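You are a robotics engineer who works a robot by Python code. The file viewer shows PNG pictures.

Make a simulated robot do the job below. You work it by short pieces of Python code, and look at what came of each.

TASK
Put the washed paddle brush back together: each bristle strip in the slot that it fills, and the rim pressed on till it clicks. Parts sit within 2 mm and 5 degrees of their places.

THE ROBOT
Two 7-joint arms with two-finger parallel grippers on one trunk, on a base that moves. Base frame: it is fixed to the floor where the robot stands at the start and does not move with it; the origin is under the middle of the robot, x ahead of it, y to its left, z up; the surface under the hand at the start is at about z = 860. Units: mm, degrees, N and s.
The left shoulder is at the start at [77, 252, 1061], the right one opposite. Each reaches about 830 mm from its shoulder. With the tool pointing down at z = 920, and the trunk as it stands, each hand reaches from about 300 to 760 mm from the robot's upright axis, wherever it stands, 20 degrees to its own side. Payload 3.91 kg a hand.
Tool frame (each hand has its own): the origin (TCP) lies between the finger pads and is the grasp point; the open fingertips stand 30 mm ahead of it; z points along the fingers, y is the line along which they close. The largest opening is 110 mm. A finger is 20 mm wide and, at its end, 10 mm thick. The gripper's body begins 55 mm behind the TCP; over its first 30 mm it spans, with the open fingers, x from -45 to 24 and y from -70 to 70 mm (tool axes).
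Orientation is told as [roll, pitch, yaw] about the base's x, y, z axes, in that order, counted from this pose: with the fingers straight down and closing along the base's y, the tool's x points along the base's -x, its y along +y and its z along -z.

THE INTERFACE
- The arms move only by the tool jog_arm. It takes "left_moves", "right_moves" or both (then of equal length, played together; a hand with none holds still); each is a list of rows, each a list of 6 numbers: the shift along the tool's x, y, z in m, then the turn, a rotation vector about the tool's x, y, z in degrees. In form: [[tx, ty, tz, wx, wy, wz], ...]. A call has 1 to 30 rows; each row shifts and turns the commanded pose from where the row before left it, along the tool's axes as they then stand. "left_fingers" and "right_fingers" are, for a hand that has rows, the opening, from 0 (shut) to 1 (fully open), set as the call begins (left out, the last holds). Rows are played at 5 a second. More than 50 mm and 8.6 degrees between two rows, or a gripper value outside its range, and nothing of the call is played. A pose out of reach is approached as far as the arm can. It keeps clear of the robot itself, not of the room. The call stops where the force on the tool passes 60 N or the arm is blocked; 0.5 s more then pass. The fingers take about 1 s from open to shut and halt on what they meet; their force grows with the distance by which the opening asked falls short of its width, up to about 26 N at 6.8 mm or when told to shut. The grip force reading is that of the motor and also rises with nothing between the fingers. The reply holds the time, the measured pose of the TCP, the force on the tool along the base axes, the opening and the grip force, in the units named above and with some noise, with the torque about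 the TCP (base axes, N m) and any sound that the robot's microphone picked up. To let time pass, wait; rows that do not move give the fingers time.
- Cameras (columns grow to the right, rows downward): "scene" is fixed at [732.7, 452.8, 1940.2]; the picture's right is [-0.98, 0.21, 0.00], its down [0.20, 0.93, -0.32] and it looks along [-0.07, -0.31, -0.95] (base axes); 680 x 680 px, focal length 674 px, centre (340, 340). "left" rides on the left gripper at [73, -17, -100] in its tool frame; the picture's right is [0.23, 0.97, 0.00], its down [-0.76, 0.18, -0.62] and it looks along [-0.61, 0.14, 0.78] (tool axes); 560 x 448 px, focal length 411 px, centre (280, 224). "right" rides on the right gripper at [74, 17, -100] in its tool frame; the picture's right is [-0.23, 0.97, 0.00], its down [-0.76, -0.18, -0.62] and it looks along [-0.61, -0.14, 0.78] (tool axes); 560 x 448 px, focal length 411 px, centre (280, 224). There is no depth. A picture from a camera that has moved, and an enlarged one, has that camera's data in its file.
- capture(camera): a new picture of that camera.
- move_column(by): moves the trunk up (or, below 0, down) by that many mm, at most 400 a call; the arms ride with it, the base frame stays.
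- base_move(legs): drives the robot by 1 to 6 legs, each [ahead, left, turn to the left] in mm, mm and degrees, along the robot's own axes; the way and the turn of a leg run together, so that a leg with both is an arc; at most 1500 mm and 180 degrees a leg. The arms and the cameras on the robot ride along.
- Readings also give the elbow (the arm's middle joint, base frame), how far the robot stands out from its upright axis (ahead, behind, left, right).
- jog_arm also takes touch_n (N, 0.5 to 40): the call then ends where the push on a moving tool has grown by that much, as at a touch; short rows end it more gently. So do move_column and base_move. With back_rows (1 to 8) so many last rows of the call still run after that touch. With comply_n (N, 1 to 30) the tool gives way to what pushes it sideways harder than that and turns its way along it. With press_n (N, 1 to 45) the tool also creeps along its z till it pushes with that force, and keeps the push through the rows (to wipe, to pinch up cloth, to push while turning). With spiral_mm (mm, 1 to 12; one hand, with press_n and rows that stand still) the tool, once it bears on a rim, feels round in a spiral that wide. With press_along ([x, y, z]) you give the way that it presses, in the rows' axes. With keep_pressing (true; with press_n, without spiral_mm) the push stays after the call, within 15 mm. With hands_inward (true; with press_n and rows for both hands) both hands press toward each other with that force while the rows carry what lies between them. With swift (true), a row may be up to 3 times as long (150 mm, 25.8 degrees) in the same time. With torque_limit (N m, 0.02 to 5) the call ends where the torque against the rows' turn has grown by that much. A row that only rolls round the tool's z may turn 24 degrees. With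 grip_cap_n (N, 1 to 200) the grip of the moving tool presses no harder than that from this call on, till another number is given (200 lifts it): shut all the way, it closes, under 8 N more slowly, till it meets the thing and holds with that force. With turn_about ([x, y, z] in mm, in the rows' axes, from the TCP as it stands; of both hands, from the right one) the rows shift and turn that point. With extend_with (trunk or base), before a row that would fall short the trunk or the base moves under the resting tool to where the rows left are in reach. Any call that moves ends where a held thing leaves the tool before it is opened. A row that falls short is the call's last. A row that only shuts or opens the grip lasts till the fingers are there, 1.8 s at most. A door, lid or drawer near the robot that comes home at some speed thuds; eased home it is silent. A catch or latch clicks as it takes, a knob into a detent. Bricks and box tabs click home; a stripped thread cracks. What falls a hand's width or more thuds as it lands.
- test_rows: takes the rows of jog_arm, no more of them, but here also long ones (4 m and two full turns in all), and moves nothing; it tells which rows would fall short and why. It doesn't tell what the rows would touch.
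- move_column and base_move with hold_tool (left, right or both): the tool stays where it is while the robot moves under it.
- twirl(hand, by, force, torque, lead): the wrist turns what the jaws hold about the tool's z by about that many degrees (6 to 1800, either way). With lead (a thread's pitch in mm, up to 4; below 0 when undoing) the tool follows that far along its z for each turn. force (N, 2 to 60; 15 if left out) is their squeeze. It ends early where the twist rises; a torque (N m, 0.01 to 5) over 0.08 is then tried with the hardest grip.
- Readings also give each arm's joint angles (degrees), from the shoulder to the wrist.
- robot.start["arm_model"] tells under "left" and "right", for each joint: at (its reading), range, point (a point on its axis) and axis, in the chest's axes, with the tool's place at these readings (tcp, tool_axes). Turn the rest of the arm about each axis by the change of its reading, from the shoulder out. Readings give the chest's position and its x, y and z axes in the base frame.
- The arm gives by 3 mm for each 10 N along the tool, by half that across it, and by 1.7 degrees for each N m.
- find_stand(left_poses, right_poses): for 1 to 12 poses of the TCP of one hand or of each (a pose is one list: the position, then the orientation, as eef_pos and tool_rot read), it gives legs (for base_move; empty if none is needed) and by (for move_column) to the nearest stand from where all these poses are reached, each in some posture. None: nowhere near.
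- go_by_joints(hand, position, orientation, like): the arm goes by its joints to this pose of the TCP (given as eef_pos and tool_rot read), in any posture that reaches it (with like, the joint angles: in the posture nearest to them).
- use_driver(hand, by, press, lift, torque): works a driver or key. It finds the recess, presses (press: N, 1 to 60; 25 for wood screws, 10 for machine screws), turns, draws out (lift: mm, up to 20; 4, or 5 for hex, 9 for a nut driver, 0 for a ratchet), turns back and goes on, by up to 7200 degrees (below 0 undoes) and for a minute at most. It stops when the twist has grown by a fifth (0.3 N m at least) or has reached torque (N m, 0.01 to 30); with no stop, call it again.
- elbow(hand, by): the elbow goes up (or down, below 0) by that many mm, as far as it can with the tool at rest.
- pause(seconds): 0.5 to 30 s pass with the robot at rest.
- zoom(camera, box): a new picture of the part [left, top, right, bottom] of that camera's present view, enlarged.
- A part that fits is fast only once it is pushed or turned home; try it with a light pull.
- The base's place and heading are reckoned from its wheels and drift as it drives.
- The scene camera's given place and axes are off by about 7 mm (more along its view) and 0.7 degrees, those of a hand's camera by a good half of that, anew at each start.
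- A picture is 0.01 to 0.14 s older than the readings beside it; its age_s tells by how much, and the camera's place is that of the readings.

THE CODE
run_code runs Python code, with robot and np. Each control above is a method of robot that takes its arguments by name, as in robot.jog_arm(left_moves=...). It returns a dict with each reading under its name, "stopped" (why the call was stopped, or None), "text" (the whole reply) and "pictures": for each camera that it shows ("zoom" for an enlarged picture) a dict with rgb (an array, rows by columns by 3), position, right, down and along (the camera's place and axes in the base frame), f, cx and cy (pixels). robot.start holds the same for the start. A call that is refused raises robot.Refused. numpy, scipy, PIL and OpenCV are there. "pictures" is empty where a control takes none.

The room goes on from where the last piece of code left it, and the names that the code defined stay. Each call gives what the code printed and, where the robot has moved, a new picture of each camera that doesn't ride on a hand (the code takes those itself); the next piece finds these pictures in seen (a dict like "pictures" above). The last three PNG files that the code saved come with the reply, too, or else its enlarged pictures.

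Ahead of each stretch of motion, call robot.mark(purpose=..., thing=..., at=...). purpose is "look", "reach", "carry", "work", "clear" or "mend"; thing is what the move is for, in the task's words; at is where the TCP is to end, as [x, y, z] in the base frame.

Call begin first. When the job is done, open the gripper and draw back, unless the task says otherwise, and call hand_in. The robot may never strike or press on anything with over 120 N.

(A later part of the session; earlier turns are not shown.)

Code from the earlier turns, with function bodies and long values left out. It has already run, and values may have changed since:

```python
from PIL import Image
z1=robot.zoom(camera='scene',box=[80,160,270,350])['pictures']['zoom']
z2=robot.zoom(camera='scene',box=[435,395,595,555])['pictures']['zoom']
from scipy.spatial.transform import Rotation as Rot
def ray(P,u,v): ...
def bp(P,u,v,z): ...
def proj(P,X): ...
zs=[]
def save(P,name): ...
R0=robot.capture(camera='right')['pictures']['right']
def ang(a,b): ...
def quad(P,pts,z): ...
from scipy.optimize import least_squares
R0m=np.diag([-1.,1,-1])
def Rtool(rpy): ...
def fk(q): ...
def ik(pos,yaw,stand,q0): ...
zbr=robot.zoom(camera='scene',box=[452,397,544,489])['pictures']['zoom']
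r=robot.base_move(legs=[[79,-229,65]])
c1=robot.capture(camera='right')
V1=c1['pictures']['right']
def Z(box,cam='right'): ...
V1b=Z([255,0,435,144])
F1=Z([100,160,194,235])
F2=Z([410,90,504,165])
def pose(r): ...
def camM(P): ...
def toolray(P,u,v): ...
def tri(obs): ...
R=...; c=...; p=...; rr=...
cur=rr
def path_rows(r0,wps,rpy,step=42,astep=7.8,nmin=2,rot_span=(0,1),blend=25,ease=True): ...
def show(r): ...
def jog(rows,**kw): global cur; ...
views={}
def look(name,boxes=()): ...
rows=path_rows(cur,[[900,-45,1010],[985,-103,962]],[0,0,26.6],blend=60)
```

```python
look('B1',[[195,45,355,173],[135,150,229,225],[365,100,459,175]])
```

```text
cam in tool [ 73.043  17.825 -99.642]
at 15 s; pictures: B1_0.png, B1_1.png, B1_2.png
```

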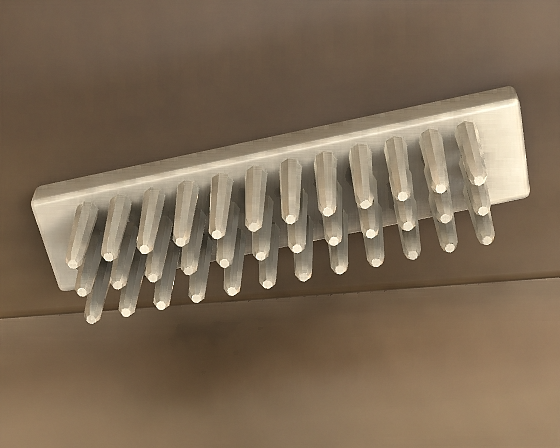

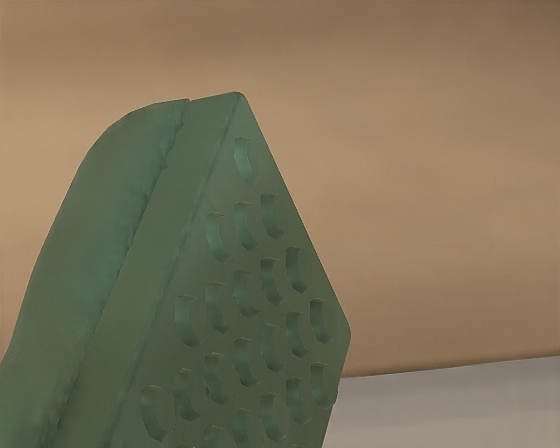

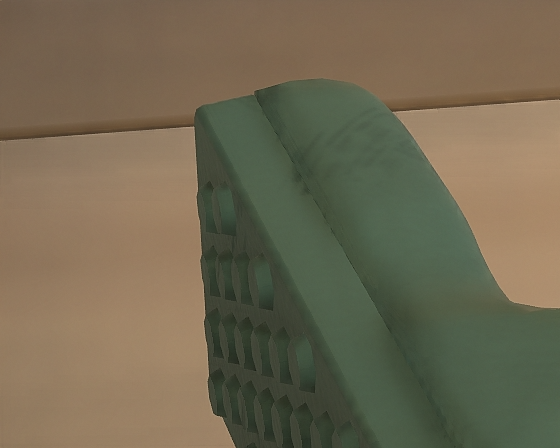

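```python
M0=np.array([[-0.227,-0.763,-0.6055],[0.974,-0.177,-0.142],[0.001,-0.622,0.783]]); U,_,Vt=np.linalg.svd(M0); M0=U@Vt
c0=np.array([73.7,17.2,-100.])
def nrm(P,uv): return np.array([(uv[0]-P['cx'])/P['f'],(uv[1]-P['cy'])/P['f'],1.])
fobs=[(F1,(229,77),1,-1,110),(F1,(355,314),-1,-1,110),(F2,(193,110),1,1,110),(F2,(189,405),-1,1,110),
(views['B1_1'],(242,90),1,-1,80.1),(views['B1_1'],(352,333),-1,-1,80.1),(views['B1_2'],(194,107),1,1,80.1),(views['B1_2'],(210,407),-1,1,80.1)]
for PP,uv,sx,sy,w in fobs:
    d=M0@nrm(PP,uv); print(w,c0+d*(30-c0[2])/d[2])
def fres(x):
    Mt=Rot.from_rotvec(x[3:6],degrees=True).as_matrix()@M0; out=[]
    for PP,uv,sx,sy,w in fobs:
        X=np.array([sx*x[6],sy*(w/2+x[7]),30]); d=Mt.T@(X-x[:3]); out+=list((d[:2]/d[2]-nrm(PP,uv)[:2])*150/0.12)
    return np.r_[out,x[3:6]/0.3,(x[:3]-c0)/3,x[7]/0.3]
s=least_squares(fres,np.r_[c0,0,0,0,10,0]); print(s.x,s.fun)
Ct=s.x[:3].copy(); Mt=Rot.from_rotvec(s.x[3:6],degrees=True).as_matrix()@M0
def cal(P,st=None):
    p,R=pose(st or P['st']); M=R@Mt; Q=dict(P); Q.update(position=p+R@Ct,right=M[:,0],down=M[:,1],along=M[:,2]); return Q
W=cal(views['B1_0'])
for z in (870,875,880): quad(W,[(30,203),(519,97),(531,196),(59,292)],z)
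for z in (885,890,895): quad(W,[(72,264),(480,181),(487,241),(91,319)],z)
for z in (866,870,874): print(bp(W,35,187,z),bp(W,515,84,z))
W0=cal(views['B1'])
for z in (865,870,875): a,b=bp(W0,38,146,z),bp(W0,496,112,z); print(z,a,b,np.linalg.norm(a-b), np.linalg.norm(bp(z1,25,233,z)-bp(z1,234,618,z)))
quad(zs[1],[(129,125),(161,105),(286,271),(255,291)],892)
```

```text
110 [  8.333 -51.591  30.   ]
110 [-10.464 -51.403  30.   ]
110 [ 8.502 56.861 30.   ]
110 [-10.483  56.852  30.   ]
80.1 [  8.325 -37.025  30.   ]
80.1 [-10.418 -36.952  30.   ]
80.1 [ 8.482 42.284 30.   ]
80.1 [-11.455  42.19   30.   ]
[  76.233   15.603 -102.19     0.261   -0.035    0.086    9.749    0.23 ] [-0.432 -0.967 -0.478  1.278  0.38   0.93   0.63   2.206  0.18  -1.083
  0.956  1.469 -0.992  0.934 -0.214 -4.775  0.868 -0.116  0.285  0.844
 -0.532 -0.73   0.768]
[ 986.909 -108.153  870.   ] [68.2, 13.9, 68.5, 13.6] [116.0, 25.9, -64.2, -155.1]
[ 984.935 -108.543  875.   ] [66.5, 13.5, 66.7, 13.3] [116.0, 25.9, -64.2, -155.1]
[ 982.962 -108.933  880.   ] [64.7, 13.2, 64.9, 12.9] [116.0, 25.9, -64.2, -155.1]
[ 988.036 -107.76   885.   ] [54.1, 8.2, 53.9, 8.1] [115.7, 24.5, -64.4, -153.6]
[ 985.865 -108.193  890.   ] [52.6, 7.9, 52.4, 7.9] [115.7, 24.5, -64.4, -153.6]
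[ 983.694 -108.626  895.   ] [51.1, 7.7, 50.8, 7.7] [115.7, 24.5, -64.4, -153.6]
[ 994.923 -141.741  866.   ] [965.367 -80.65  866.   ]
[ 993.214 -141.366  870.   ] [964.257 -81.512 870.   ]
[ 991.505 -140.991  874.   ] [963.146 -82.375 874.   ]
865 [1042.795 -225.722  865.   ] [967.561   2.038 865.   ] 239.86397867696493 238.35210980117338
870 [1039.463 -223.139  870.   ] [966.125  -1.118 870.   ] 233.82053079377522 237.24370155247
875 [1036.131 -220.557  875.   ] [964.689  -4.274 875.   ] 227.77708291058562 236.13529330376664
[991.894 -94.661 892.   ] [8.4, 52.2, 8.1, 52.3] [-155.7, 116.0, 24.7, -63.7]
at 15 s; pictures: none, as the robot has not moved
```

```python
robot.mark(purpose='reach',thing='longest bristle strip',at=[985.3,-108.4,908])
jog(path_rows(cur,[[985.3,-108.4,935],[985.3,-108.4,908]],[0,0,25.9],rot_span=(0,.6)),right_fingers=74/110)
look('B2',[[185,85,395,253]])
```

```text
t 15.9 stop None pos [984.2, -108.5, 908.5] rot [-0.1, 0.0, 25.8] F [-1.4, 0.5, 0.0] M [0.0, -0.01, -0.02] w 74.0 g 0.0 q [125.4, 94.2, -85.8, 73.6, -92.2, 97.0, -160.9] el [746.6, -302.8, 1063.3] chest [204.1, -82.6, 1071.3] base [178.8, -135.4, 65.8]
{"right joints allow a turn about the tool's z of": [330.0, -10.0]}
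cam in tool [  73.553   18.388 -100.132]
at 16 s; pictures: scene, B2.png, B2_0.png
```

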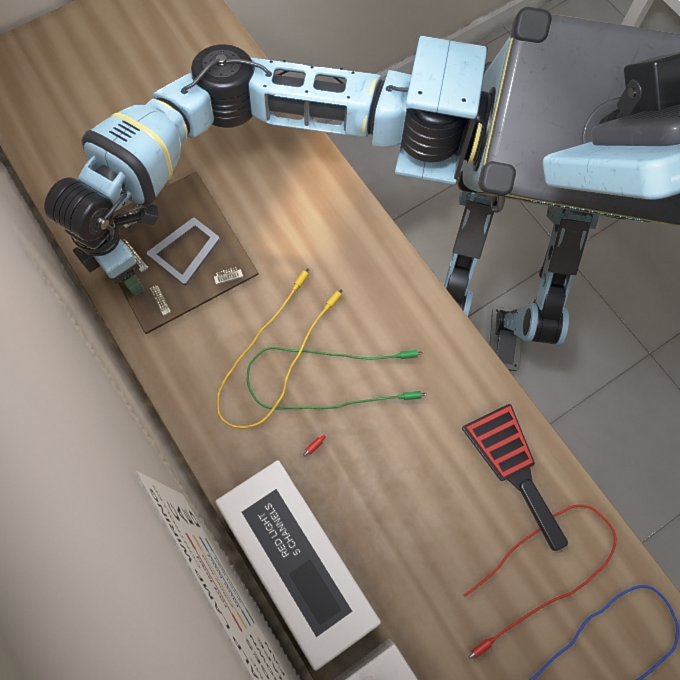

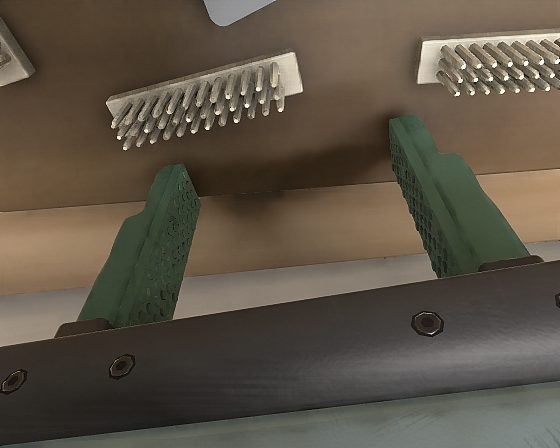

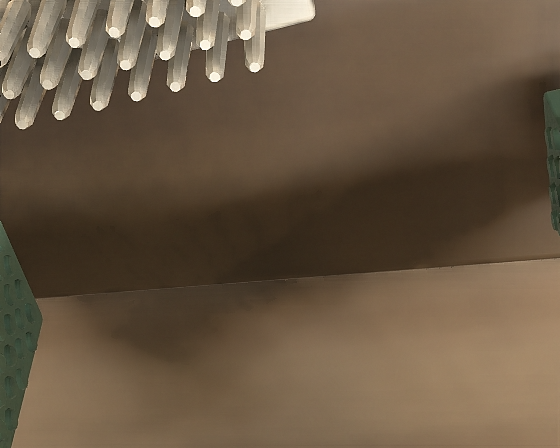

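```python
print(cur['text'])
look('B2',[[100,15,310,183],[400,0,560,128]])
zz=Z([80,160,270,350],'scene'); save(zz,'sc.png')
```

```text
clock: 15.9
left_eef_pos: [94.5, 375.2, 1145.9]
left_tool_rot: [0.0, -0.1, 65.7]
left_contact_force: [0.3, -0.1, -0.6]
left_moment: [0.0, -0.02, 0.0]
left_width: 110.0
left_gripper_force: 0.1
left_joint angles: [12.6, 136.0, 44.4, 102.0, 135.2, -94.0, 39.6]
left_elbow: [-172.5, 224.7, 1293.7]
right_eef_pos: [984.2, -108.5, 908.5]
right_tool_rot: [-0.1, 0.0, 25.8]
right_contact_force: [-1.4, 0.5, 0.0]
right_moment: [0.0, -0.01, -0.02]
right_width: 74.0
right_gripper_force: 0.0
right_joint angles: [125.4, 94.2, -85.8, 73.6, -92.2, 97.0, -160.9]
right_elbow: [746.6, -302.8, 1063.3]
right joints allow a turn about the tool's z of: [330.0, -10.0]
trunk travel left (down, up): [-323.0, 191.0]
robot x, y, heading: [178.8, -135.4, 65.8]
stands out: [484.0, 312.0, 549.0, 780.0]
chest position: [204.1, -82.6, 1071.3]
chest axes: [[0.3469, 0.7702, -0.5352], [-0.9118, 0.4107, 0.0], [0.2198, 0.488, 0.8447]]
cam in tool [  73.553   18.388 -100.132]
at 16 s; pictures: B2_0.png, B2_1.png, sc.png
```

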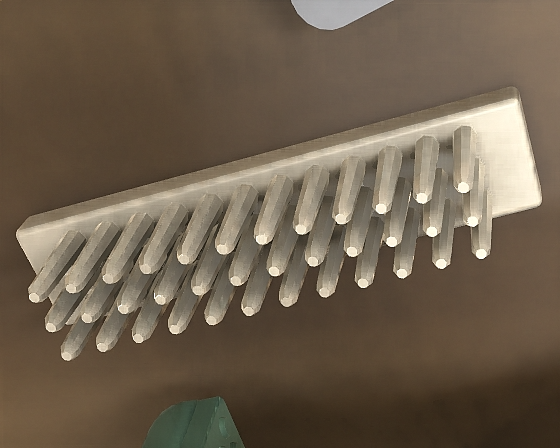

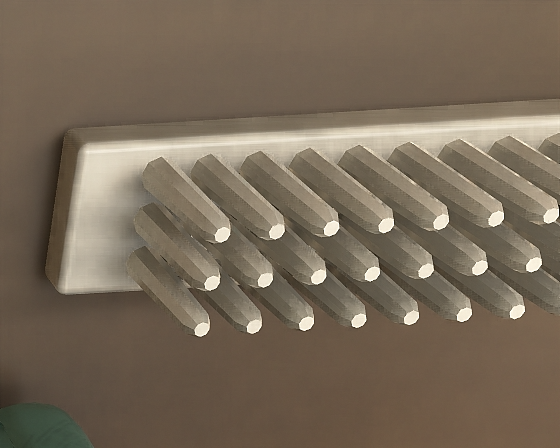

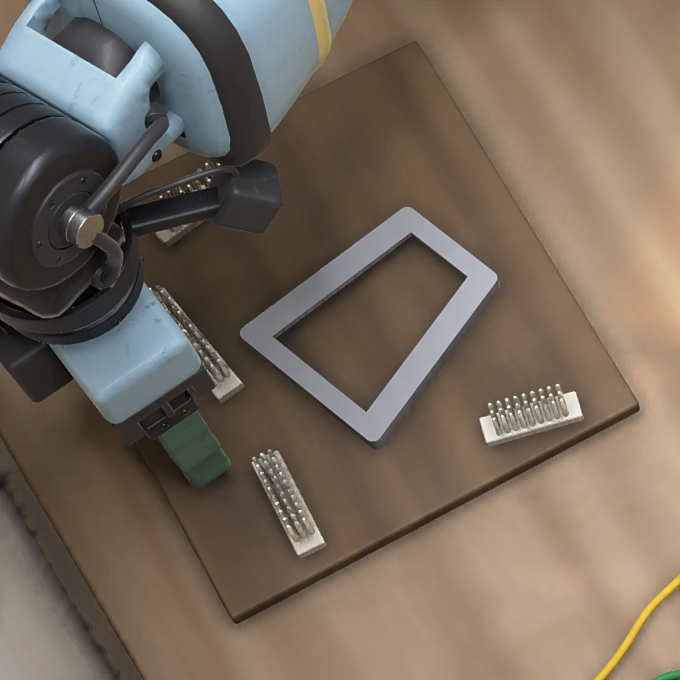

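```python
W=cal(views['B2_0'])
for z in (870,872,874,876):
    a,b,c=[bp(W,*uv,z) for uv in [(15,234),(519,97),(543,204)]]; print(z,(a+c)/2,np.linalg.norm(a-b),np.linalg.norm(b-c),ang(a,b))
for z in (888,890,892): quad(W,[(35,297),(464,188),(481,254),(67,356)],z)
W1=cal(views['B2_1']); W0=cal(views['B1'])
print(tri([(W1,(58,294)),(W0,(374.8,37.3))]), tri([(W1,(202,329)),(W0,(400.5,42))]))
Wf=cal(views['B2'])
print('rim corner',bp(Wf,222,25,878),'A corner',bp(Wf,33,72,872),'C',bp(W1,58,294,874))
```

```text
870 [ 968.749 -142.603  870.   ] 69.04019789244052 13.803487198653496 117.38959952935875
872 [ 967.895 -142.388  872.   ] 68.05855290608552 13.607222929192922 117.38959952935875
874 [ 967.041 -142.173  874.   ] 67.0769079197305 13.410958659732334 117.38959952935875
876 [ 966.187 -141.958  876.   ] 66.0952629333755 13.214694390271656 117.38959952935875
[ 968.587 -142.407  888.   ] [53.6, 8.0, 53.6, 8.2] [117.1, 26.4, -62.8, -153.2]
[ 967.61  -142.163  890.   ] [52.7, 7.9, 52.7, 8.1] [117.1, 26.4, -62.8, -153.2]
[ 966.634 -141.92   892.   ] [51.8, 7.8, 51.8, 7.9] [117.1, 26.4, -62.8, -153.2]
(array([947.367, -72.551, 872.124]), [0.04, 0.04]) (array([942.87 , -66.46 , 889.771]), [0.41, 0.41])
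rim corner [ 942.003 -138.699  878.   ] A corner [ 971.849 -199.017  872.   ] C [946.812 -73.274 874.   ]
at 16 s; pictures: none, as the robot has not moved
```

```python
p,R=pose(cur); tgt=np.array([967.3,-142.2,907.5]); Rg=Rtool([0,0,27.3])
robot.mark(purpose='mend',thing='longest bristle strip',at=list(map(float,tgt)))
jog(path_rows(cur,[tgt-Rg[:,0]*24+[0,0,1],tgt],[0,0,27.3],rot_span=(0,.5),blend=9),right_fingers=68/110)
look('B3',[[180,70,400,246]])
```

```text
t 16.9 stop None pos [968.7, -141.8, 908.4] rot [-0.2, -0.4, 27.2] F [0.2, 0.0, 0.9] M [0.0, -0.03, -0.02] w 67.6 g 0.1 q [124.3, 100.9, -84.9, 80.5, -91.9, 96.7, -162.0] el [732.2, -337.6, 1063.9] chest [203.9, -82.5, 1071.3] base [178.8, -135.4, 65.8]
{"right joints allow a turn about the tool's z of": [330.0, -10.0]}
cam in tool [ 73.52   18.229 -99.88 ]
at 17 s; pictures: scene, B3.png, B3_0.png
```

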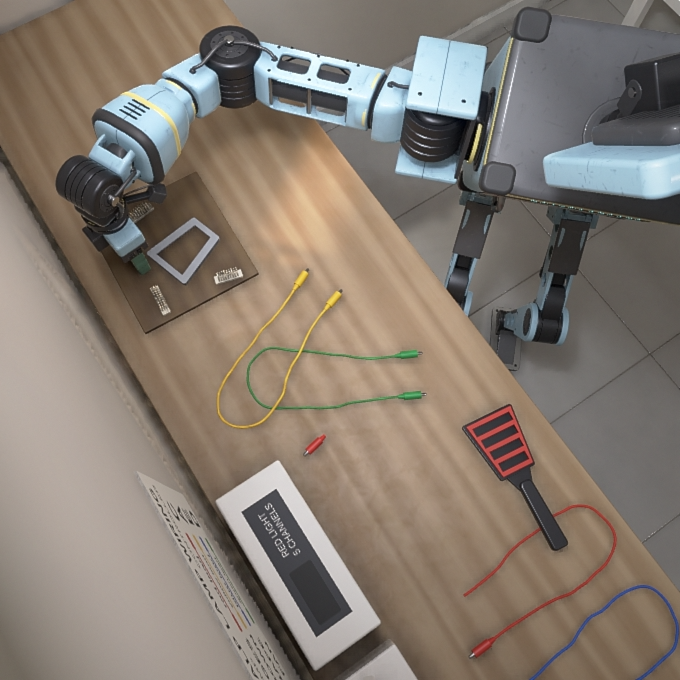

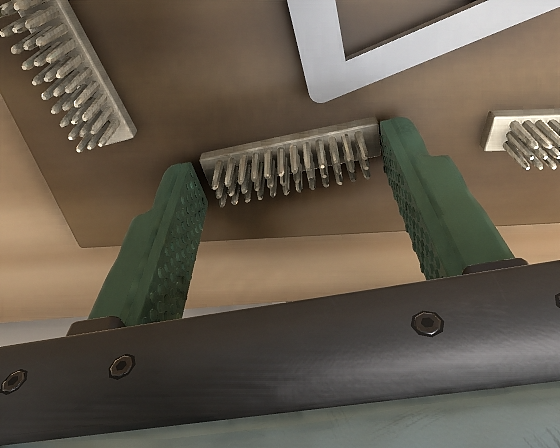

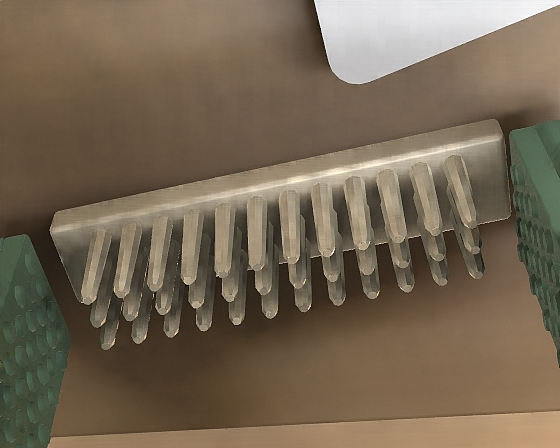

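```python
def tcam(P):
    Q=dict(P); Q.update(position=Ct,right=Mt[:,0],down=Mt[:,1],along=Mt[:,2]); return Q
T=tcam(views['B3_0'])
for z in (33,34,35,36): quad(T,[(49,230),(503,137),(511,218),(77,302)],z)
for z in (39,40,41,42): print(bp(T,54,212,z),bp(T,498,118,z))
for z in (17,18,19): quad(T,[(87,301),(472,223),(477,275),(106,346)],z)
Wa,Wb=cal(views['B2_0']),cal(views['B3_0'])
for u1,u2 in [((15,234),(49,230)),((519,97),(503,137)),((543,204),(511,218)),((464,188),(472,223)),((35,297),(87,301)),((515,86),(498,118))]: print(tri([(Wa,u1),(Wb,u2)]))
look('B3',[[180,70,400,246],[270,0,560,232],[0,0,200,160]])
```

```text
[ 1.332  0.869 33.   ] [66.2, 13.0, 66.5, 13.0] [90.3, 179.7, -89.7, 0.8]
[ 0.778  0.76  34.   ] [66.7, 13.1, 67.0, 13.1] [90.3, 179.7, -89.7, 0.8]
[ 0.224  0.651 35.   ] [67.2, 13.2, 67.5, 13.2] [90.3, 179.7, -89.7, 0.8]
[-0.33   0.542 36.   ] [67.7, 13.3, 68.0, 13.3] [90.3, 179.7, -89.7, 0.8]
[  7.722 -32.521  39.   ] [ 7.696 34.387 39.   ]
[  7.236 -32.862  40.   ] [ 7.211 34.52  40.   ]
[  6.751 -33.203  41.   ] [ 6.726 34.653 41.   ]
[  6.266 -33.543  42.   ] [ 6.24  34.786 42.   ]
[ 0.639  0.802 17.   ] [52.3, 8.0, 52.0, 7.8] [89.7, -178.9, -90.0, -1.0]
[ 0.005  0.678 18.   ] [52.7, 8.1, 52.4, 7.9] [89.7, -178.9, -90.0, -1.0]
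[-0.63   0.554 19.   ] [53.2, 8.2, 52.9, 7.9] [89.7, -178.9, -90.0, -1.0]
(array([ 974.857, -173.803,  877.81 ]), [0.25, 0.25])
(array([ 944.872, -116.015,  878.437]), [0.46, 0.46])
(array([ 956.489, -110.007,  877.977]), [0.34, 0.34])
(array([ 950.957, -120.76 ,  893.574]), [0.2, 0.2])
(array([ 973.952, -166.152,  894.417]), [0.35, 0.35])
(array([ 944.705, -116.196,  873.6  ]), [0.08, 0.08])
cam in tool [ 73.52   18.229 -99.88 ]
at 17 s; pictures: B3_0.png, B3_1.png, B3_2.png
```

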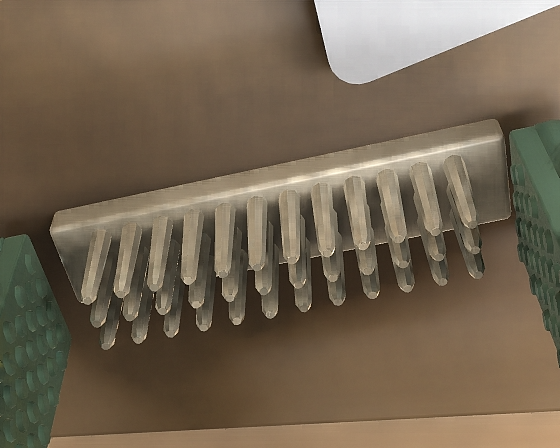

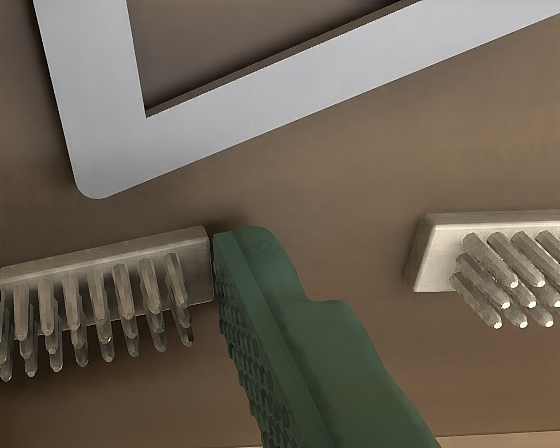

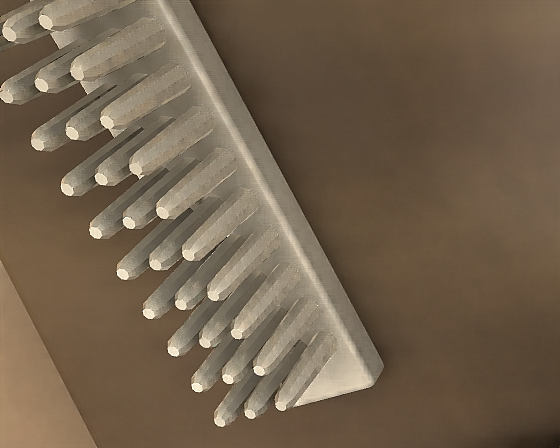

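```python
robot.mark(purpose='reach',thing='longest bristle strip',at=[968,-141.5,907.5])
jog([[0.0003,0.0005,0.0007,0,0,0]]+[[0]*6]*3,right_fingers=0,grip_cap_n=12)
look('B4',[[180,70,400,246]])
```

```text
t 18.4 stop None pos [968.5, -141.6, 906.4] rot [0.0, -0.1, 27.2] F [0.0, 0.2, 0.1] M [-0.01, 0.0, 0.0] w 54.5 g 9.9 q [124.2, 100.7, -84.9, 80.2, -91.6, 96.7, -162.0] el [732.2, -337.6, 1063.9] chest [204.1, -82.6, 1071.3] base [178.8, -135.4, 65.8]
{'left_mean force': [-0.1, -0.25, 0.08], 'right_mean force': [-0.28, 0.24, 0.09], "right joints allow a turn about the tool's z of": [330.0, -10.0]}
cam in tool [ 73.998  18.443 -99.429]
at 18 s; pictures: scene, B4.png, B4_0.png
```

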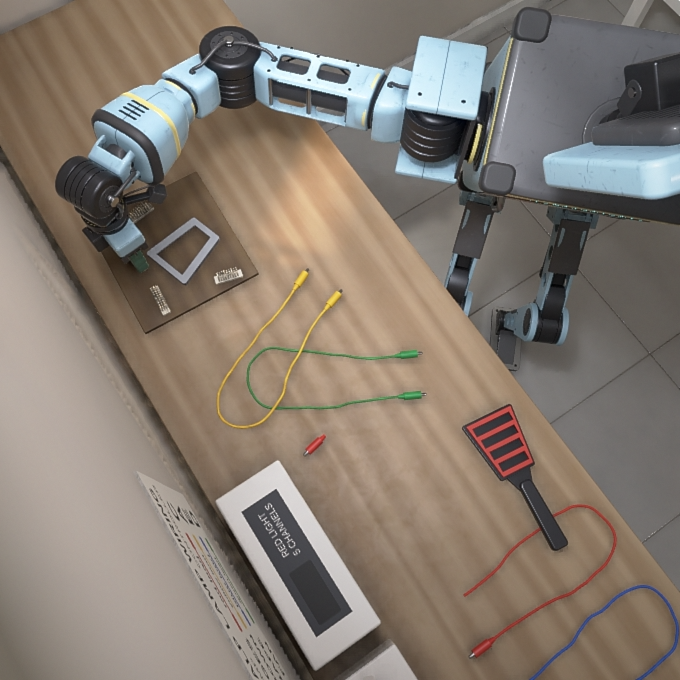

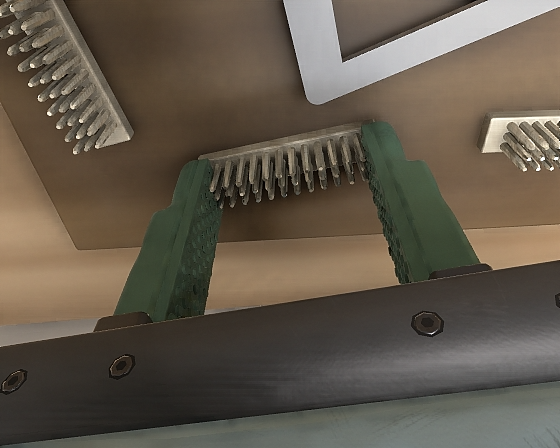

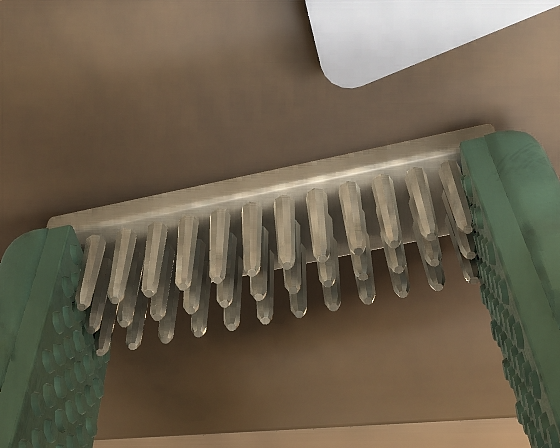

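```python
Wv=cal(V1b)
q3=quad(Wv,[(231,254),(393,75),(434,117),(273,289)],873)
axd=np.array([np.cos(np.radians(103.2)),np.sin(np.radians(103.2)),0])
s1=q3.mean(0)-2*21.65*axd; print(s1)
p,R=pose(cur)
rows=path_rows(cur,[[p[0],p[1],965],[s1[0]+40,s1[1]-32,965],[s1[0],s1[1],945]],[0,0,-76.8],rot_span=(.06,.95),blend=30)
print(len(rows),robot.test_rows(right_moves=rows)['text'])
robot.mark(purpose='carry',thing='longest bristle strip',at=[float(s1[0]),float(s1[1]),906])
jog(rows+[[0]*6])
look('S1a',[[170,20,410,212]])
```

```text
[430.575 325.82  873.   ] [55.3, 14.7, 54.9, 14.9] [-167.1, 103.0, 13.1, -75.6]
[440.463 283.664 873.   ]
20 every row is in reach
t 22.8 stop None pos [439.9, 286.1, 944.2] rot [0.0, -0.3, -76.5] F [0.9, 0.0, -0.1] M [0.04, 0.01, -0.02] w 54.5 g 10.3 q [129.8, 22.8, -87.1, 98.7, -82.1, 94.9, 38.7] el [664.0, 77.3, 1106.6] chest [204.4, -82.6, 1072.0] base [178.8, -135.4, 65.8]
{"right joints allow a turn about the tool's z of": [130.0, -210.0]}
cam in tool [ 74.755  16.735 -99.193]
at 23 s; pictures: scene, S1a.png, S1a_0.png
```

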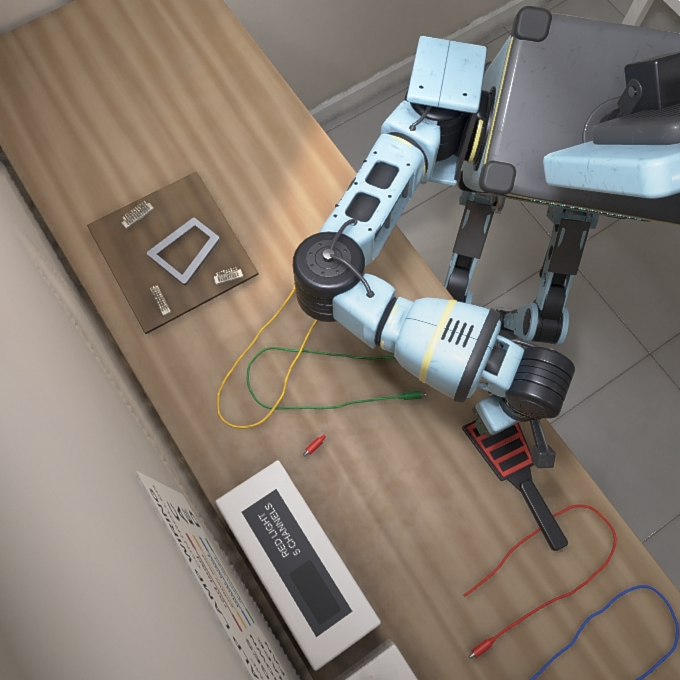

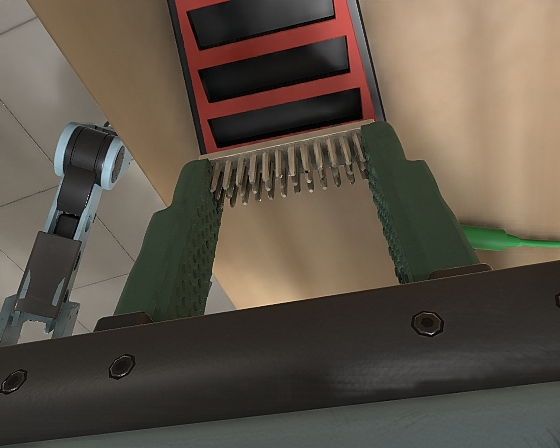

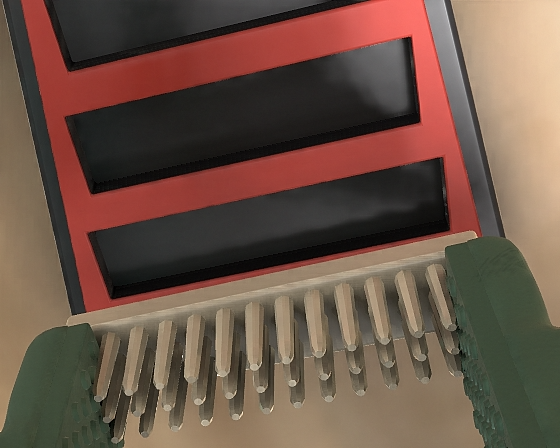

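```python
from scipy.ndimage import map_coordinates, gaussian_filter1d
from PIL import ImageDraw
look('S1a',[[160,0,400,192],[190,130,284,205],[300,100,394,175]])
def chan(P,kind):
    im=np.asarray(P['rgb']).astype(float)
    return im[...,0]-0.5*(im[...,1]+im[...,2])*0.5 if kind=='red' else im.mean(2)
def edgepts(img,a,b,rng=6,sign=0,n=None,trim=.08,minG=4):
    a=np.array(a,float); b=np.array(b,float); L=np.linalg.norm(b-a); t=(b-a)/L; nn=np.array([-t[1],t[0]])
    n=n or max(5,int(L/5)); s=np.arange(-rng,rng+.01,.25); out=[]
    for k in np.linspace(trim,1-trim,n):
        c=a+(b-a)*k
        if not(rng<c[0]<img.shape[1]-rng and rng<c[1]<img.shape[0]-rng): continue
        pr=np.mean([map_coordinates(img,[(c[1]-.5+s*nn[1]+o*t[1]),(c[0]-.5+s*nn[0]+o*t[0])],order=1,mode='nearest') for o in(-2,-1,0,1,2)],0)
        g=gaussian_filter1d(pr,3,order=1)*4; g=np.abs(g) if sign==0 else g*sign
        i=int(np.argmax(g))
        if 0<i<len(s)-1 and g[i]>minG:
            d=(g[i-1]-g[i+1])/(2*(g[i-1]-2*g[i]+g[i+1])); out.append(c+nn*(s[i]+d*.25))
    return np.array(out).reshape(-1,2)
# brush model in its own frame: x toward the handle (like tool x), y along slots, z down; origin slot-1 centre on red top
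def slot_segs(g,which=range(4)):
    L1,dL,w,pitch=g; segs=[]
    for i in which:
        L=L1-dL*i; x=pitch*i; c=[(x-w/2,-L/2),(x+w/2,-L/2),(x+w/2,L/2),(x-w/2,L/2)]
        for k in range(4): segs.append((i,k,np.r_[c[k],0],np.r_[c[(k+1)%4],0]))
    return segs
def xf(x): return np.array(x[:3]),Rot.from_rotvec(x[3:6],degrees=True).as_matrix()
def lineres(T,A,B,pts):
    a,b=proj(T,A),proj(T,B); t=(b-a)/np.linalg.norm(b-a); return (pts-a)@np.array([-t[1],t[0]])
T=tcam(views['S1a_0'])
old=dict(T); old.update(f=411.3*560/240,cx=(280-170)*560/240,cy=(224-20)*560/240)
quad(old,[(111,299),(87,232),(444,156),(450,227)],71)
quad(old,[(91,195),(65,116),(412,36),(420,123)],71)
print(T['f'],T['cx'],T['cy'])
```

```text
cam in tool [ 74.755  16.735 -99.193]
[ 0.189 -0.85  71.   ] [14.7, 68.3, 14.0, 68.1] [0.4, 90.6, -178.4, -90.0]
[21.645 -0.666 71.   ] [14.9, 61.8, 14.8, 61.6] [1.3, 90.7, -178.0, -89.4]
959.7 280.0 522.7
at 23 s; pictures: S1a_0.png, S1a_1.png, S1a_2.png
```

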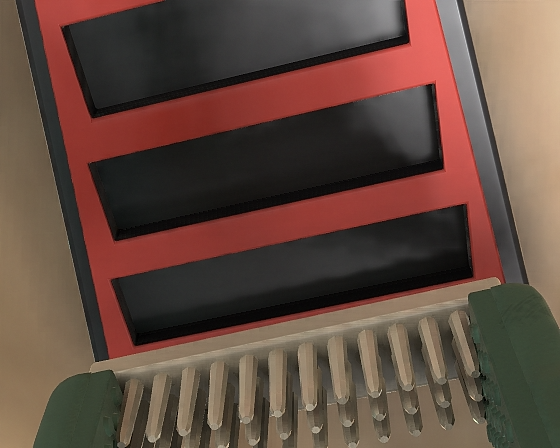

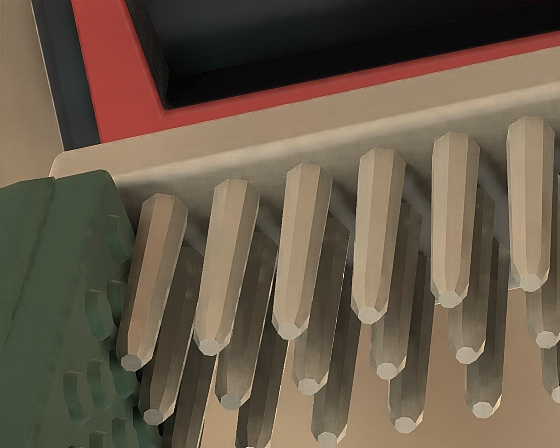

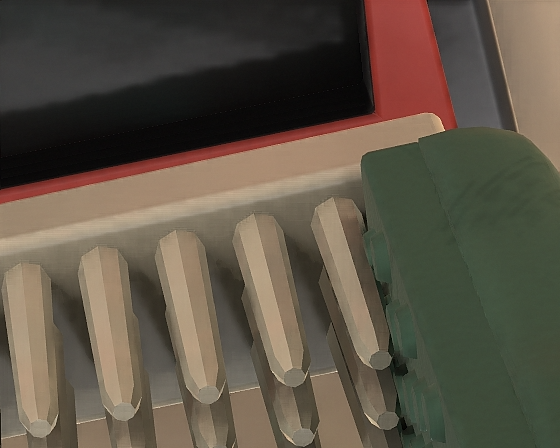

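```python
def collect(T,x,g,which=range(4),skip=(),rng=6):
    img=chan(T,'red'); t,R=xf(x); obs=[]
    for j,(i,k,A,B) in enumerate(slot_segs(g)):
        if i not in which or (i,k) in skip: continue
        a,b=proj(T,R@A+t),proj(T,R@B+t); c=proj(T,R@np.array([g[3]*i,0,0])+t)
        d=b-a; sg=-np.sign((c-a)@np.array([-d[1],d[0]]))
        pts=edgepts(img,a,b,rng=rng,sign=sg,minG=6)
        if len(pts)>=3: obs.append((j,pts))
    return obs
def sres(T,x,g,obs):
    t,R=xf(x); S=slot_segs(g)
    return np.concatenate([lineres(T,R@S[j][2]+t,R@S[j][3]+t,pts) for j,pts in obs])
def overlay(T,x,g,obs,name):
    im=Image.fromarray(np.asarray(T['rgb']).astype(np.uint8)).resize((T['rgb'].shape[1]*2,T['rgb'].shape[0]*2)); d=ImageDraw.Draw(im); t,R=xf(x)
    for i,k,A,B in slot_segs(g): d.line([tuple(2*proj(T,R@A+t)),tuple(2*proj(T,R@B+t))],fill=(0,255,255))
    for j,pts in obs:
        for q in pts: d.ellipse([2*q[0]-1,2*q[1]-1,2*q[0]+1,2*q[1]+1],fill=(255,255,0))
    im.save(name)
g=np.array([68.2,6.5,14.6,21.5]); T=tcam(views['S1a_0'])
x=np.array([.2,-.85,71,0,0,.5])
obs=collect(T,x,g)
s=least_squares(lambda v:sres(T,v[:6],np.r_[68.2,v[6:]],obs),np.r_[x,g[1:]],loss='soft_l1',f_scale=.5); print(s.x,np.std(s.fun))
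g=np.r_[68.2,s.x[6:]]; xS=s.x[:6]; overlay(T,xS,g,obs,'ov.png')
p,R=pose(cur); print('world',p+R@xS[:3],Rot.from_matrix(R@xf(xS)[1]@R0m).as_euler('xyz',degrees=True))
for nm,W,t0 in (('V1b',cal(V1b),[440.5,283.7,873]),('scene',zbr,[447,291.9,877])):
    x=np.r_[t0,Rot.from_matrix(Rtool([0,0,-76.7])).as_rotvec(degrees=True)]
    for it in range(2):
        o=collect(W,x,g); s=least_squares(lambda v:sres(W,v[:6],np.r_[68.2,v[6:]],o),np.r_[x,g[1:]],loss='soft_l1',f_scale=.5); x=s.x[:6]
    print(nm,s.x,np.std(s.fun),Rot.from_matrix(xf(x)[1]@R0m).as_euler('xyz',degrees=True))
T1,T2=tcam(views['S1a_1']),tcam(views['S1a_2'])
for z in (38,39,40): print(z,bp(T1,57,152,z),bp(T2,438,111,z))
for z in (32,33,34): print(z,bp(T1,300,142,z),bp(T2,200,194,z),'far',bp(T1,500,290,z),bp(T2,320,374,z))
for z in (16,17,18): print(z,bp(T1,131,362,z),bp(T2,379.5,360,z),bp(T1,152,416,z),bp(T2,386,420,z))
```

```text
[-0.083 -0.893 70.966  0.348  0.83   0.694  6.441 14.825 21.837] 0.08280601505734754
world [439.137 285.449 873.235] [ -0.349   0.528 -77.196]
V1b [440.186 282.983 874.013 112.195 140.341  -0.234   6.46   14.949  21.832] 0.09576751353160622 [  0.086  -0.347 -77.281]
scene [445.549 290.928 871.098 111.331 140.886   1.066   6.455  14.827  21.852] 0.13153754613026708 [  0.802   0.083 -76.633]
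38 [  7.479 -33.125  38.   ] [ 7.519 33.426 38.   ]
39 [  6.989 -33.473  39.   ] [ 7.029 33.553 39.   ]
40 [  6.499 -33.82   40.   ] [ 6.538 33.68  40.   ]
32 [  7.697 -16.179  32.   ] [ 8.386 18.427 32.   ] far [-5.501 -6.706 32.   ] [-5.43  23.904 32.   ]
33 [  7.187 -16.416  33.   ] [ 7.881 18.448 33.   ] far [-6.11  -6.872 33.   ] [-6.039 23.966 33.   ]
34 [  6.676 -16.653  34.   ] [ 7.375 18.469 34.   ] far [-6.719 -7.038 34.   ] [-6.648 24.028 34.   ]
16 [  4.295 -26.066  16.   ] [ 4.448 26.195 16.   ] [  0.381 -26.116  16.   ] [ 0.547 26.148 16.   ]
17 [  3.686 -26.418  17.   ] [ 3.841 26.285 17.   ] [ -0.261 -26.469  17.   ] [-0.093 26.237 17.   ]
18 [  3.077 -26.771  18.   ] [ 3.234 26.374 18.   ] [ -0.903 -26.822  18.   ] [-0.733 26.326 18.   ]
at 23 s; pictures: ov.png
```

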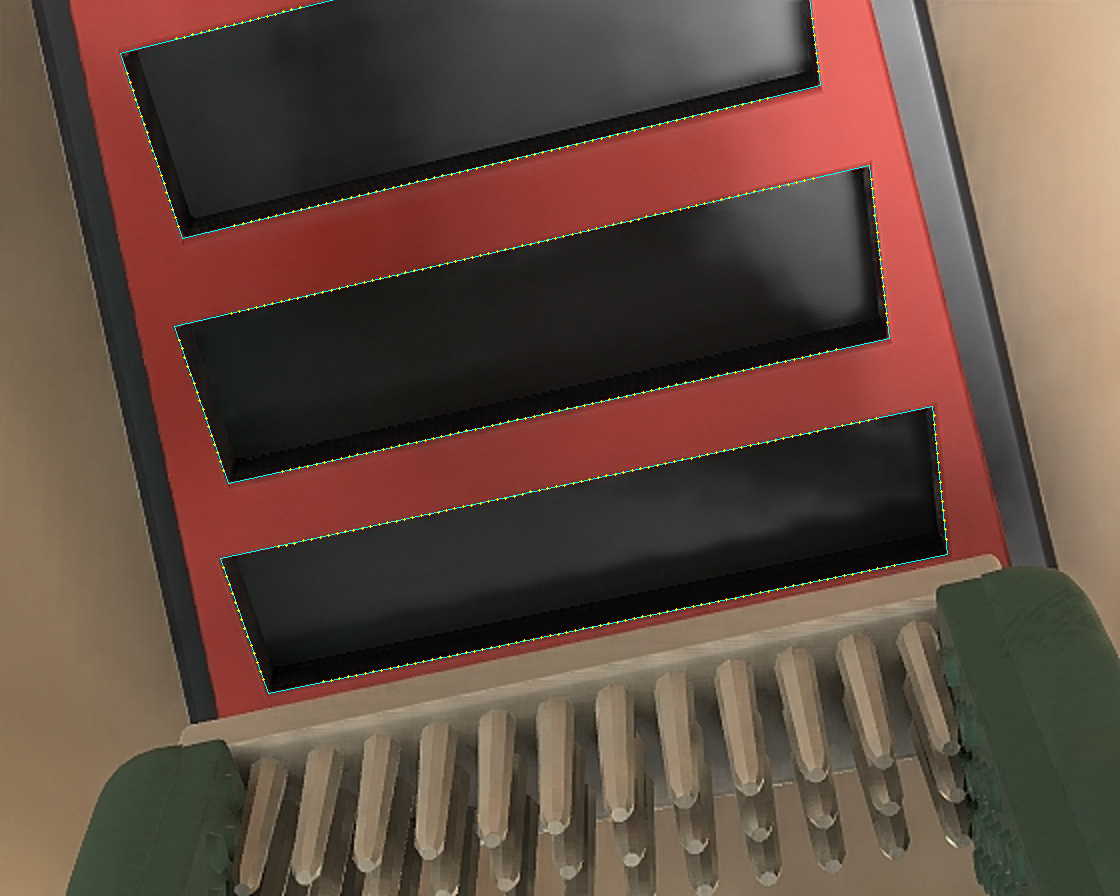

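```python
g=np.array([68.1,6.44,14.8,21.8])
def fit_brush(P,xw,which=range(4),skip=(),name=None,verbose=True,level=False):
    # xw: world [x,y,z,yaw] guess; returns pose in the tool frame
    T=tcam(P); p,R=pose(P['st']); x=np.r_[R.T@(np.array(xw[:3])-p),Rot.from_matrix(R.T@Rtool([0,0,xw[3]])).as_rotvec(degrees=True)]
    tl=x[3:5].copy()
    for rng in (14,6,4):
        o=collect(T,x,g,which,skip,rng); s=least_squares(lambda v:np.r_[sres(T,v,g,o),(v[3:5]-tl)*(30 if level else .3)],x,loss='soft_l1',f_scale=.3); x=s.x
    if name: overlay(T,x,g,o,name)
    if verbose: print('tool',x,'med',np.median(np.abs(s.fun)).round(2),'n',len(s.fun),'world',p+R@x[:3],Rot.from_matrix(R@xf(x)[1]@R0m).as_euler('xyz',degrees=True))
    return x,o
BW=np.array([439.5,285,873.3,-77.2])
bobs=[(Pv,fit_brush(Pv,BW)[1]) for Pv in (V1b,views['S1a_0'])]
fobs=fobs[:7]
def calib():
    global Ct,Mt,BW
    def res(v):
        out=[fres(v[:8])]; M=Rot.from_rotvec(v[3:6],degrees=True).as_matrix()@M0
        for n,(Pv,o) in enumerate(bobs):
            e=v[12+6*n:18+6*n]; p,R=pose(Pv['st']); p=p+e[:3]; R=Rot.from_rotvec(e[3:],degrees=True).as_matrix()@R
            Q=dict(Pv); MM=R@M; Q.update(position=p+R@v[:3],right=MM[:,0],down=MM[:,1],along=MM[:,2])
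            out+= [sres(Q,np.r_[v[8:11],Rot.from_matrix(Rtool([0,0,v[11]])).as_rotvec(degrees=True)],g,o)/.4,e[:3]/.6,e[3:]/.08]
        return np.concatenate(out)
    s=least_squares(res,np.r_[Ct,0,0,0,9.75,0,BW,np.zeros(6*len(bobs))],loss='soft_l1',f_scale=2); v=s.x
    Ct=v[:3].copy(); Mt=Rot.from_rotvec(v[3:6],degrees=True).as_matrix()@M0; BW=v[8:12].copy(); print(v[:8],BW); print(v[12:].reshape(-1,6))
calib()
xS,_=fit_brush(views['S1a_0'],BW)
T1,T2=tcam(views['S1a_1']),tcam(views['S1a_2'])
for z in (39,39.5): print(z,bp(T1,57,152,z),bp(T2,438,111,z))
```

```text
tool [  0.396  25.925 225.952   0.402  -0.046 142.961] med 0.2 n 457 world [440.171 282.867 874.448] [ -0.004  -0.221 -77.262]
tool [ 0.042 -0.868 70.683  0.34   0.822  0.692] med 0.04 n 448 world [439.132 285.579 873.517] [ -0.341   0.52  -77.194]
[  76.847   14.984 -101.621    0.034   -0.395    0.072    9.629    0.148] [439.8   284.499 873.946 -77.21 ]
[[-0.35   0.495 -0.576 -0.107 -0.007  0.04 ]
 [ 0.349 -0.495  0.576 -0.111 -0.105 -0.042]]
tool [-0.433 -0.787 70.833  0.112  0.463  0.678] med 0.04 n 448 world [439.322 285.134 873.371] [ -0.112   0.163 -77.178]
39 [  6.865 -33.407  39.   ] [ 6.79  33.499 39.   ]
39.5 [  6.616 -33.579  39.5  ] [ 6.541 33.565 39.5  ]
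at 23 s; pictures: none, as the robot has not moved
```

```python
def rel_rows(x,h,n=3,hyaw=0):
    # bring tool-frame point h onto the frame x (tool frame pose), turning to match
    t,R=xf(x); R=R@Rot.from_euler('z',-hyaw,degrees=True).as_matrix(); d=t-R@np.array(h,float); rv=Rot.from_matrix(R).as_rotvec()
    u=np.linspace(0,1,n+1); u=u*u*(3-2*u); rows=[]
    for a,b in zip(u[:-1],u[1:]):
        Ra=Rot.from_rotvec(rv*a).as_matrix(); rows.append([float(k) for k in np.r_[Ra.T@d*(b-a)/1000,np.degrees(rv*(b-a))]])
    return rows
jog(rel_rows(xS,[-0.1,0,43.5])+[[0]*6])
look('S1b',[[140,0,420,224]])
xS,o=fit_brush(views['S1b_0'],BW,which=(1,2),name='ov.png')
```

```text
t 23.8 stop None pos [439.5, 283.6, 917.4] rot [0.0, 0.3, -77.5] F [-0.2, 0.1, -0.2] M [0.0, -0.05, -0.03] w 54.5 g 10.2 q [127.2, 23.4, -88.5, 100.7, -85.0, 92.3, 40.8] el [666.5, 73.8, 1088.9] chest [204.5, -82.6, 1072.0] base [178.8, -135.4, 65.8]
{"right joints allow a turn about the tool's z of": [130.0, -210.0]}
cam in tool [ 74.927  16.395 -97.509]
tool [ 1.062  1.482 43.017  0.006 -0.074 -0.356] med 0.04 n 301 world [440.668 285.177 874.389] [ -0.004   0.226 -77.144]
at 24 s; pictures: scene, S1b.png, S1b_0.png, ov.png
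```

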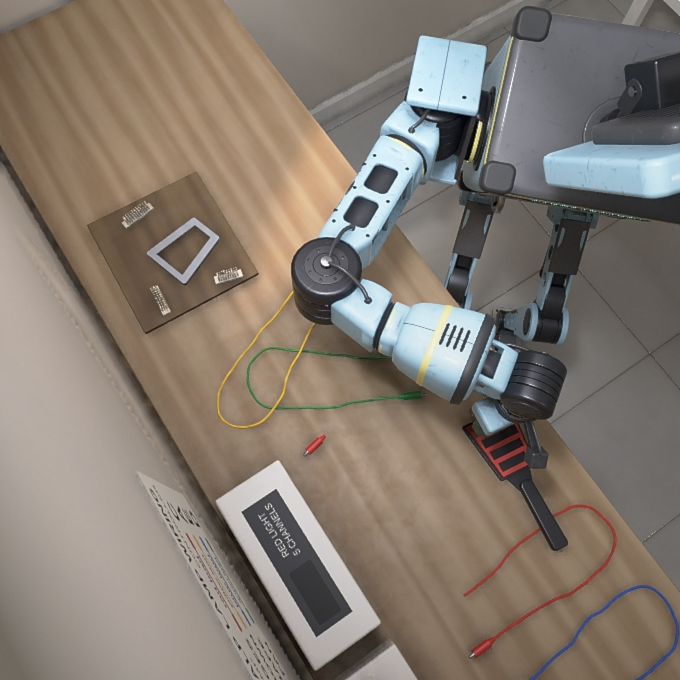

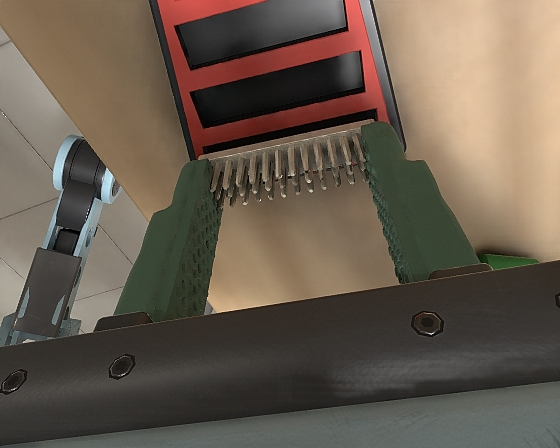

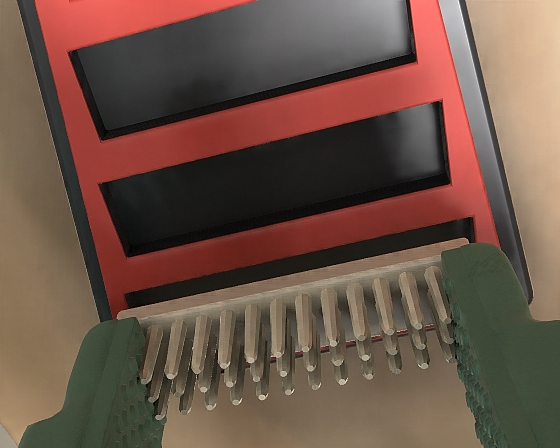

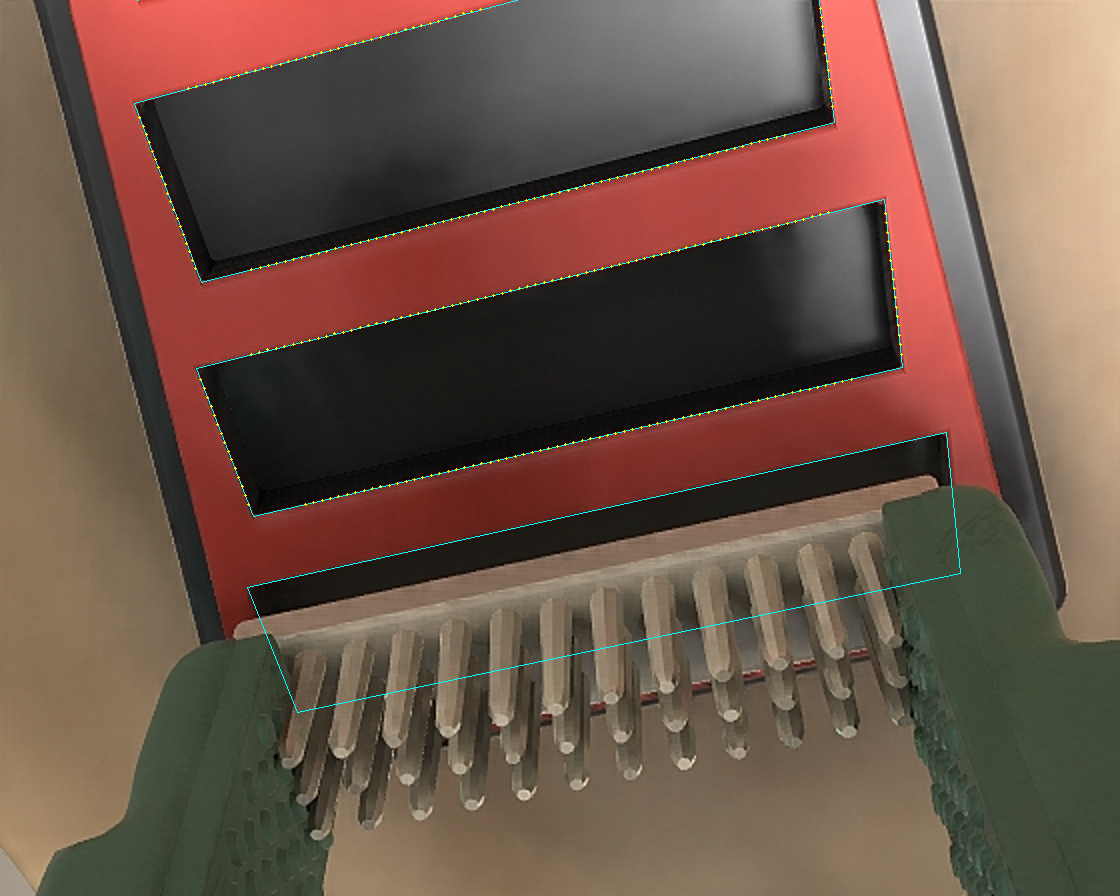

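```python
xx=xS.copy(); xx[3:5]=0
jog(rel_rows(xx,[-0.1,0,41.0],n=1)+[[0]*6])
look('S1c',[[140,0,420,224]])
xS,o=fit_brush(views['S1c_0'],BW,which=(1,2))
```

```text
t 24.3 stop None pos [439.6, 285.0, 914.3] rot [0.1, 0.4, -77.1] F [-0.3, -0.9, -0.4] M [0.01, 0.01, -0.03] w 54.5 g 10.2 q [127.1, 23.4, -88.6, 100.3, -85.2, 92.3, 39.9] el [669.6, 75.9, 1092.1] chest [204.5, -82.5, 1072.0] base [178.8, -135.4, 65.8]
{"right joints allow a turn about the tool's z of": [130.0, -210.0]}
cam in tool [  74.335   17.757 -100.253]
tool [-0.251 -0.363 42.144 -0.043 -0.042  0.056] med 0.05 n 315 world [439.308 284.978 872.155] [  0.143   0.358 -77.156]
at 24 s; pictures: scene, S1c.png, S1c_0.png
```

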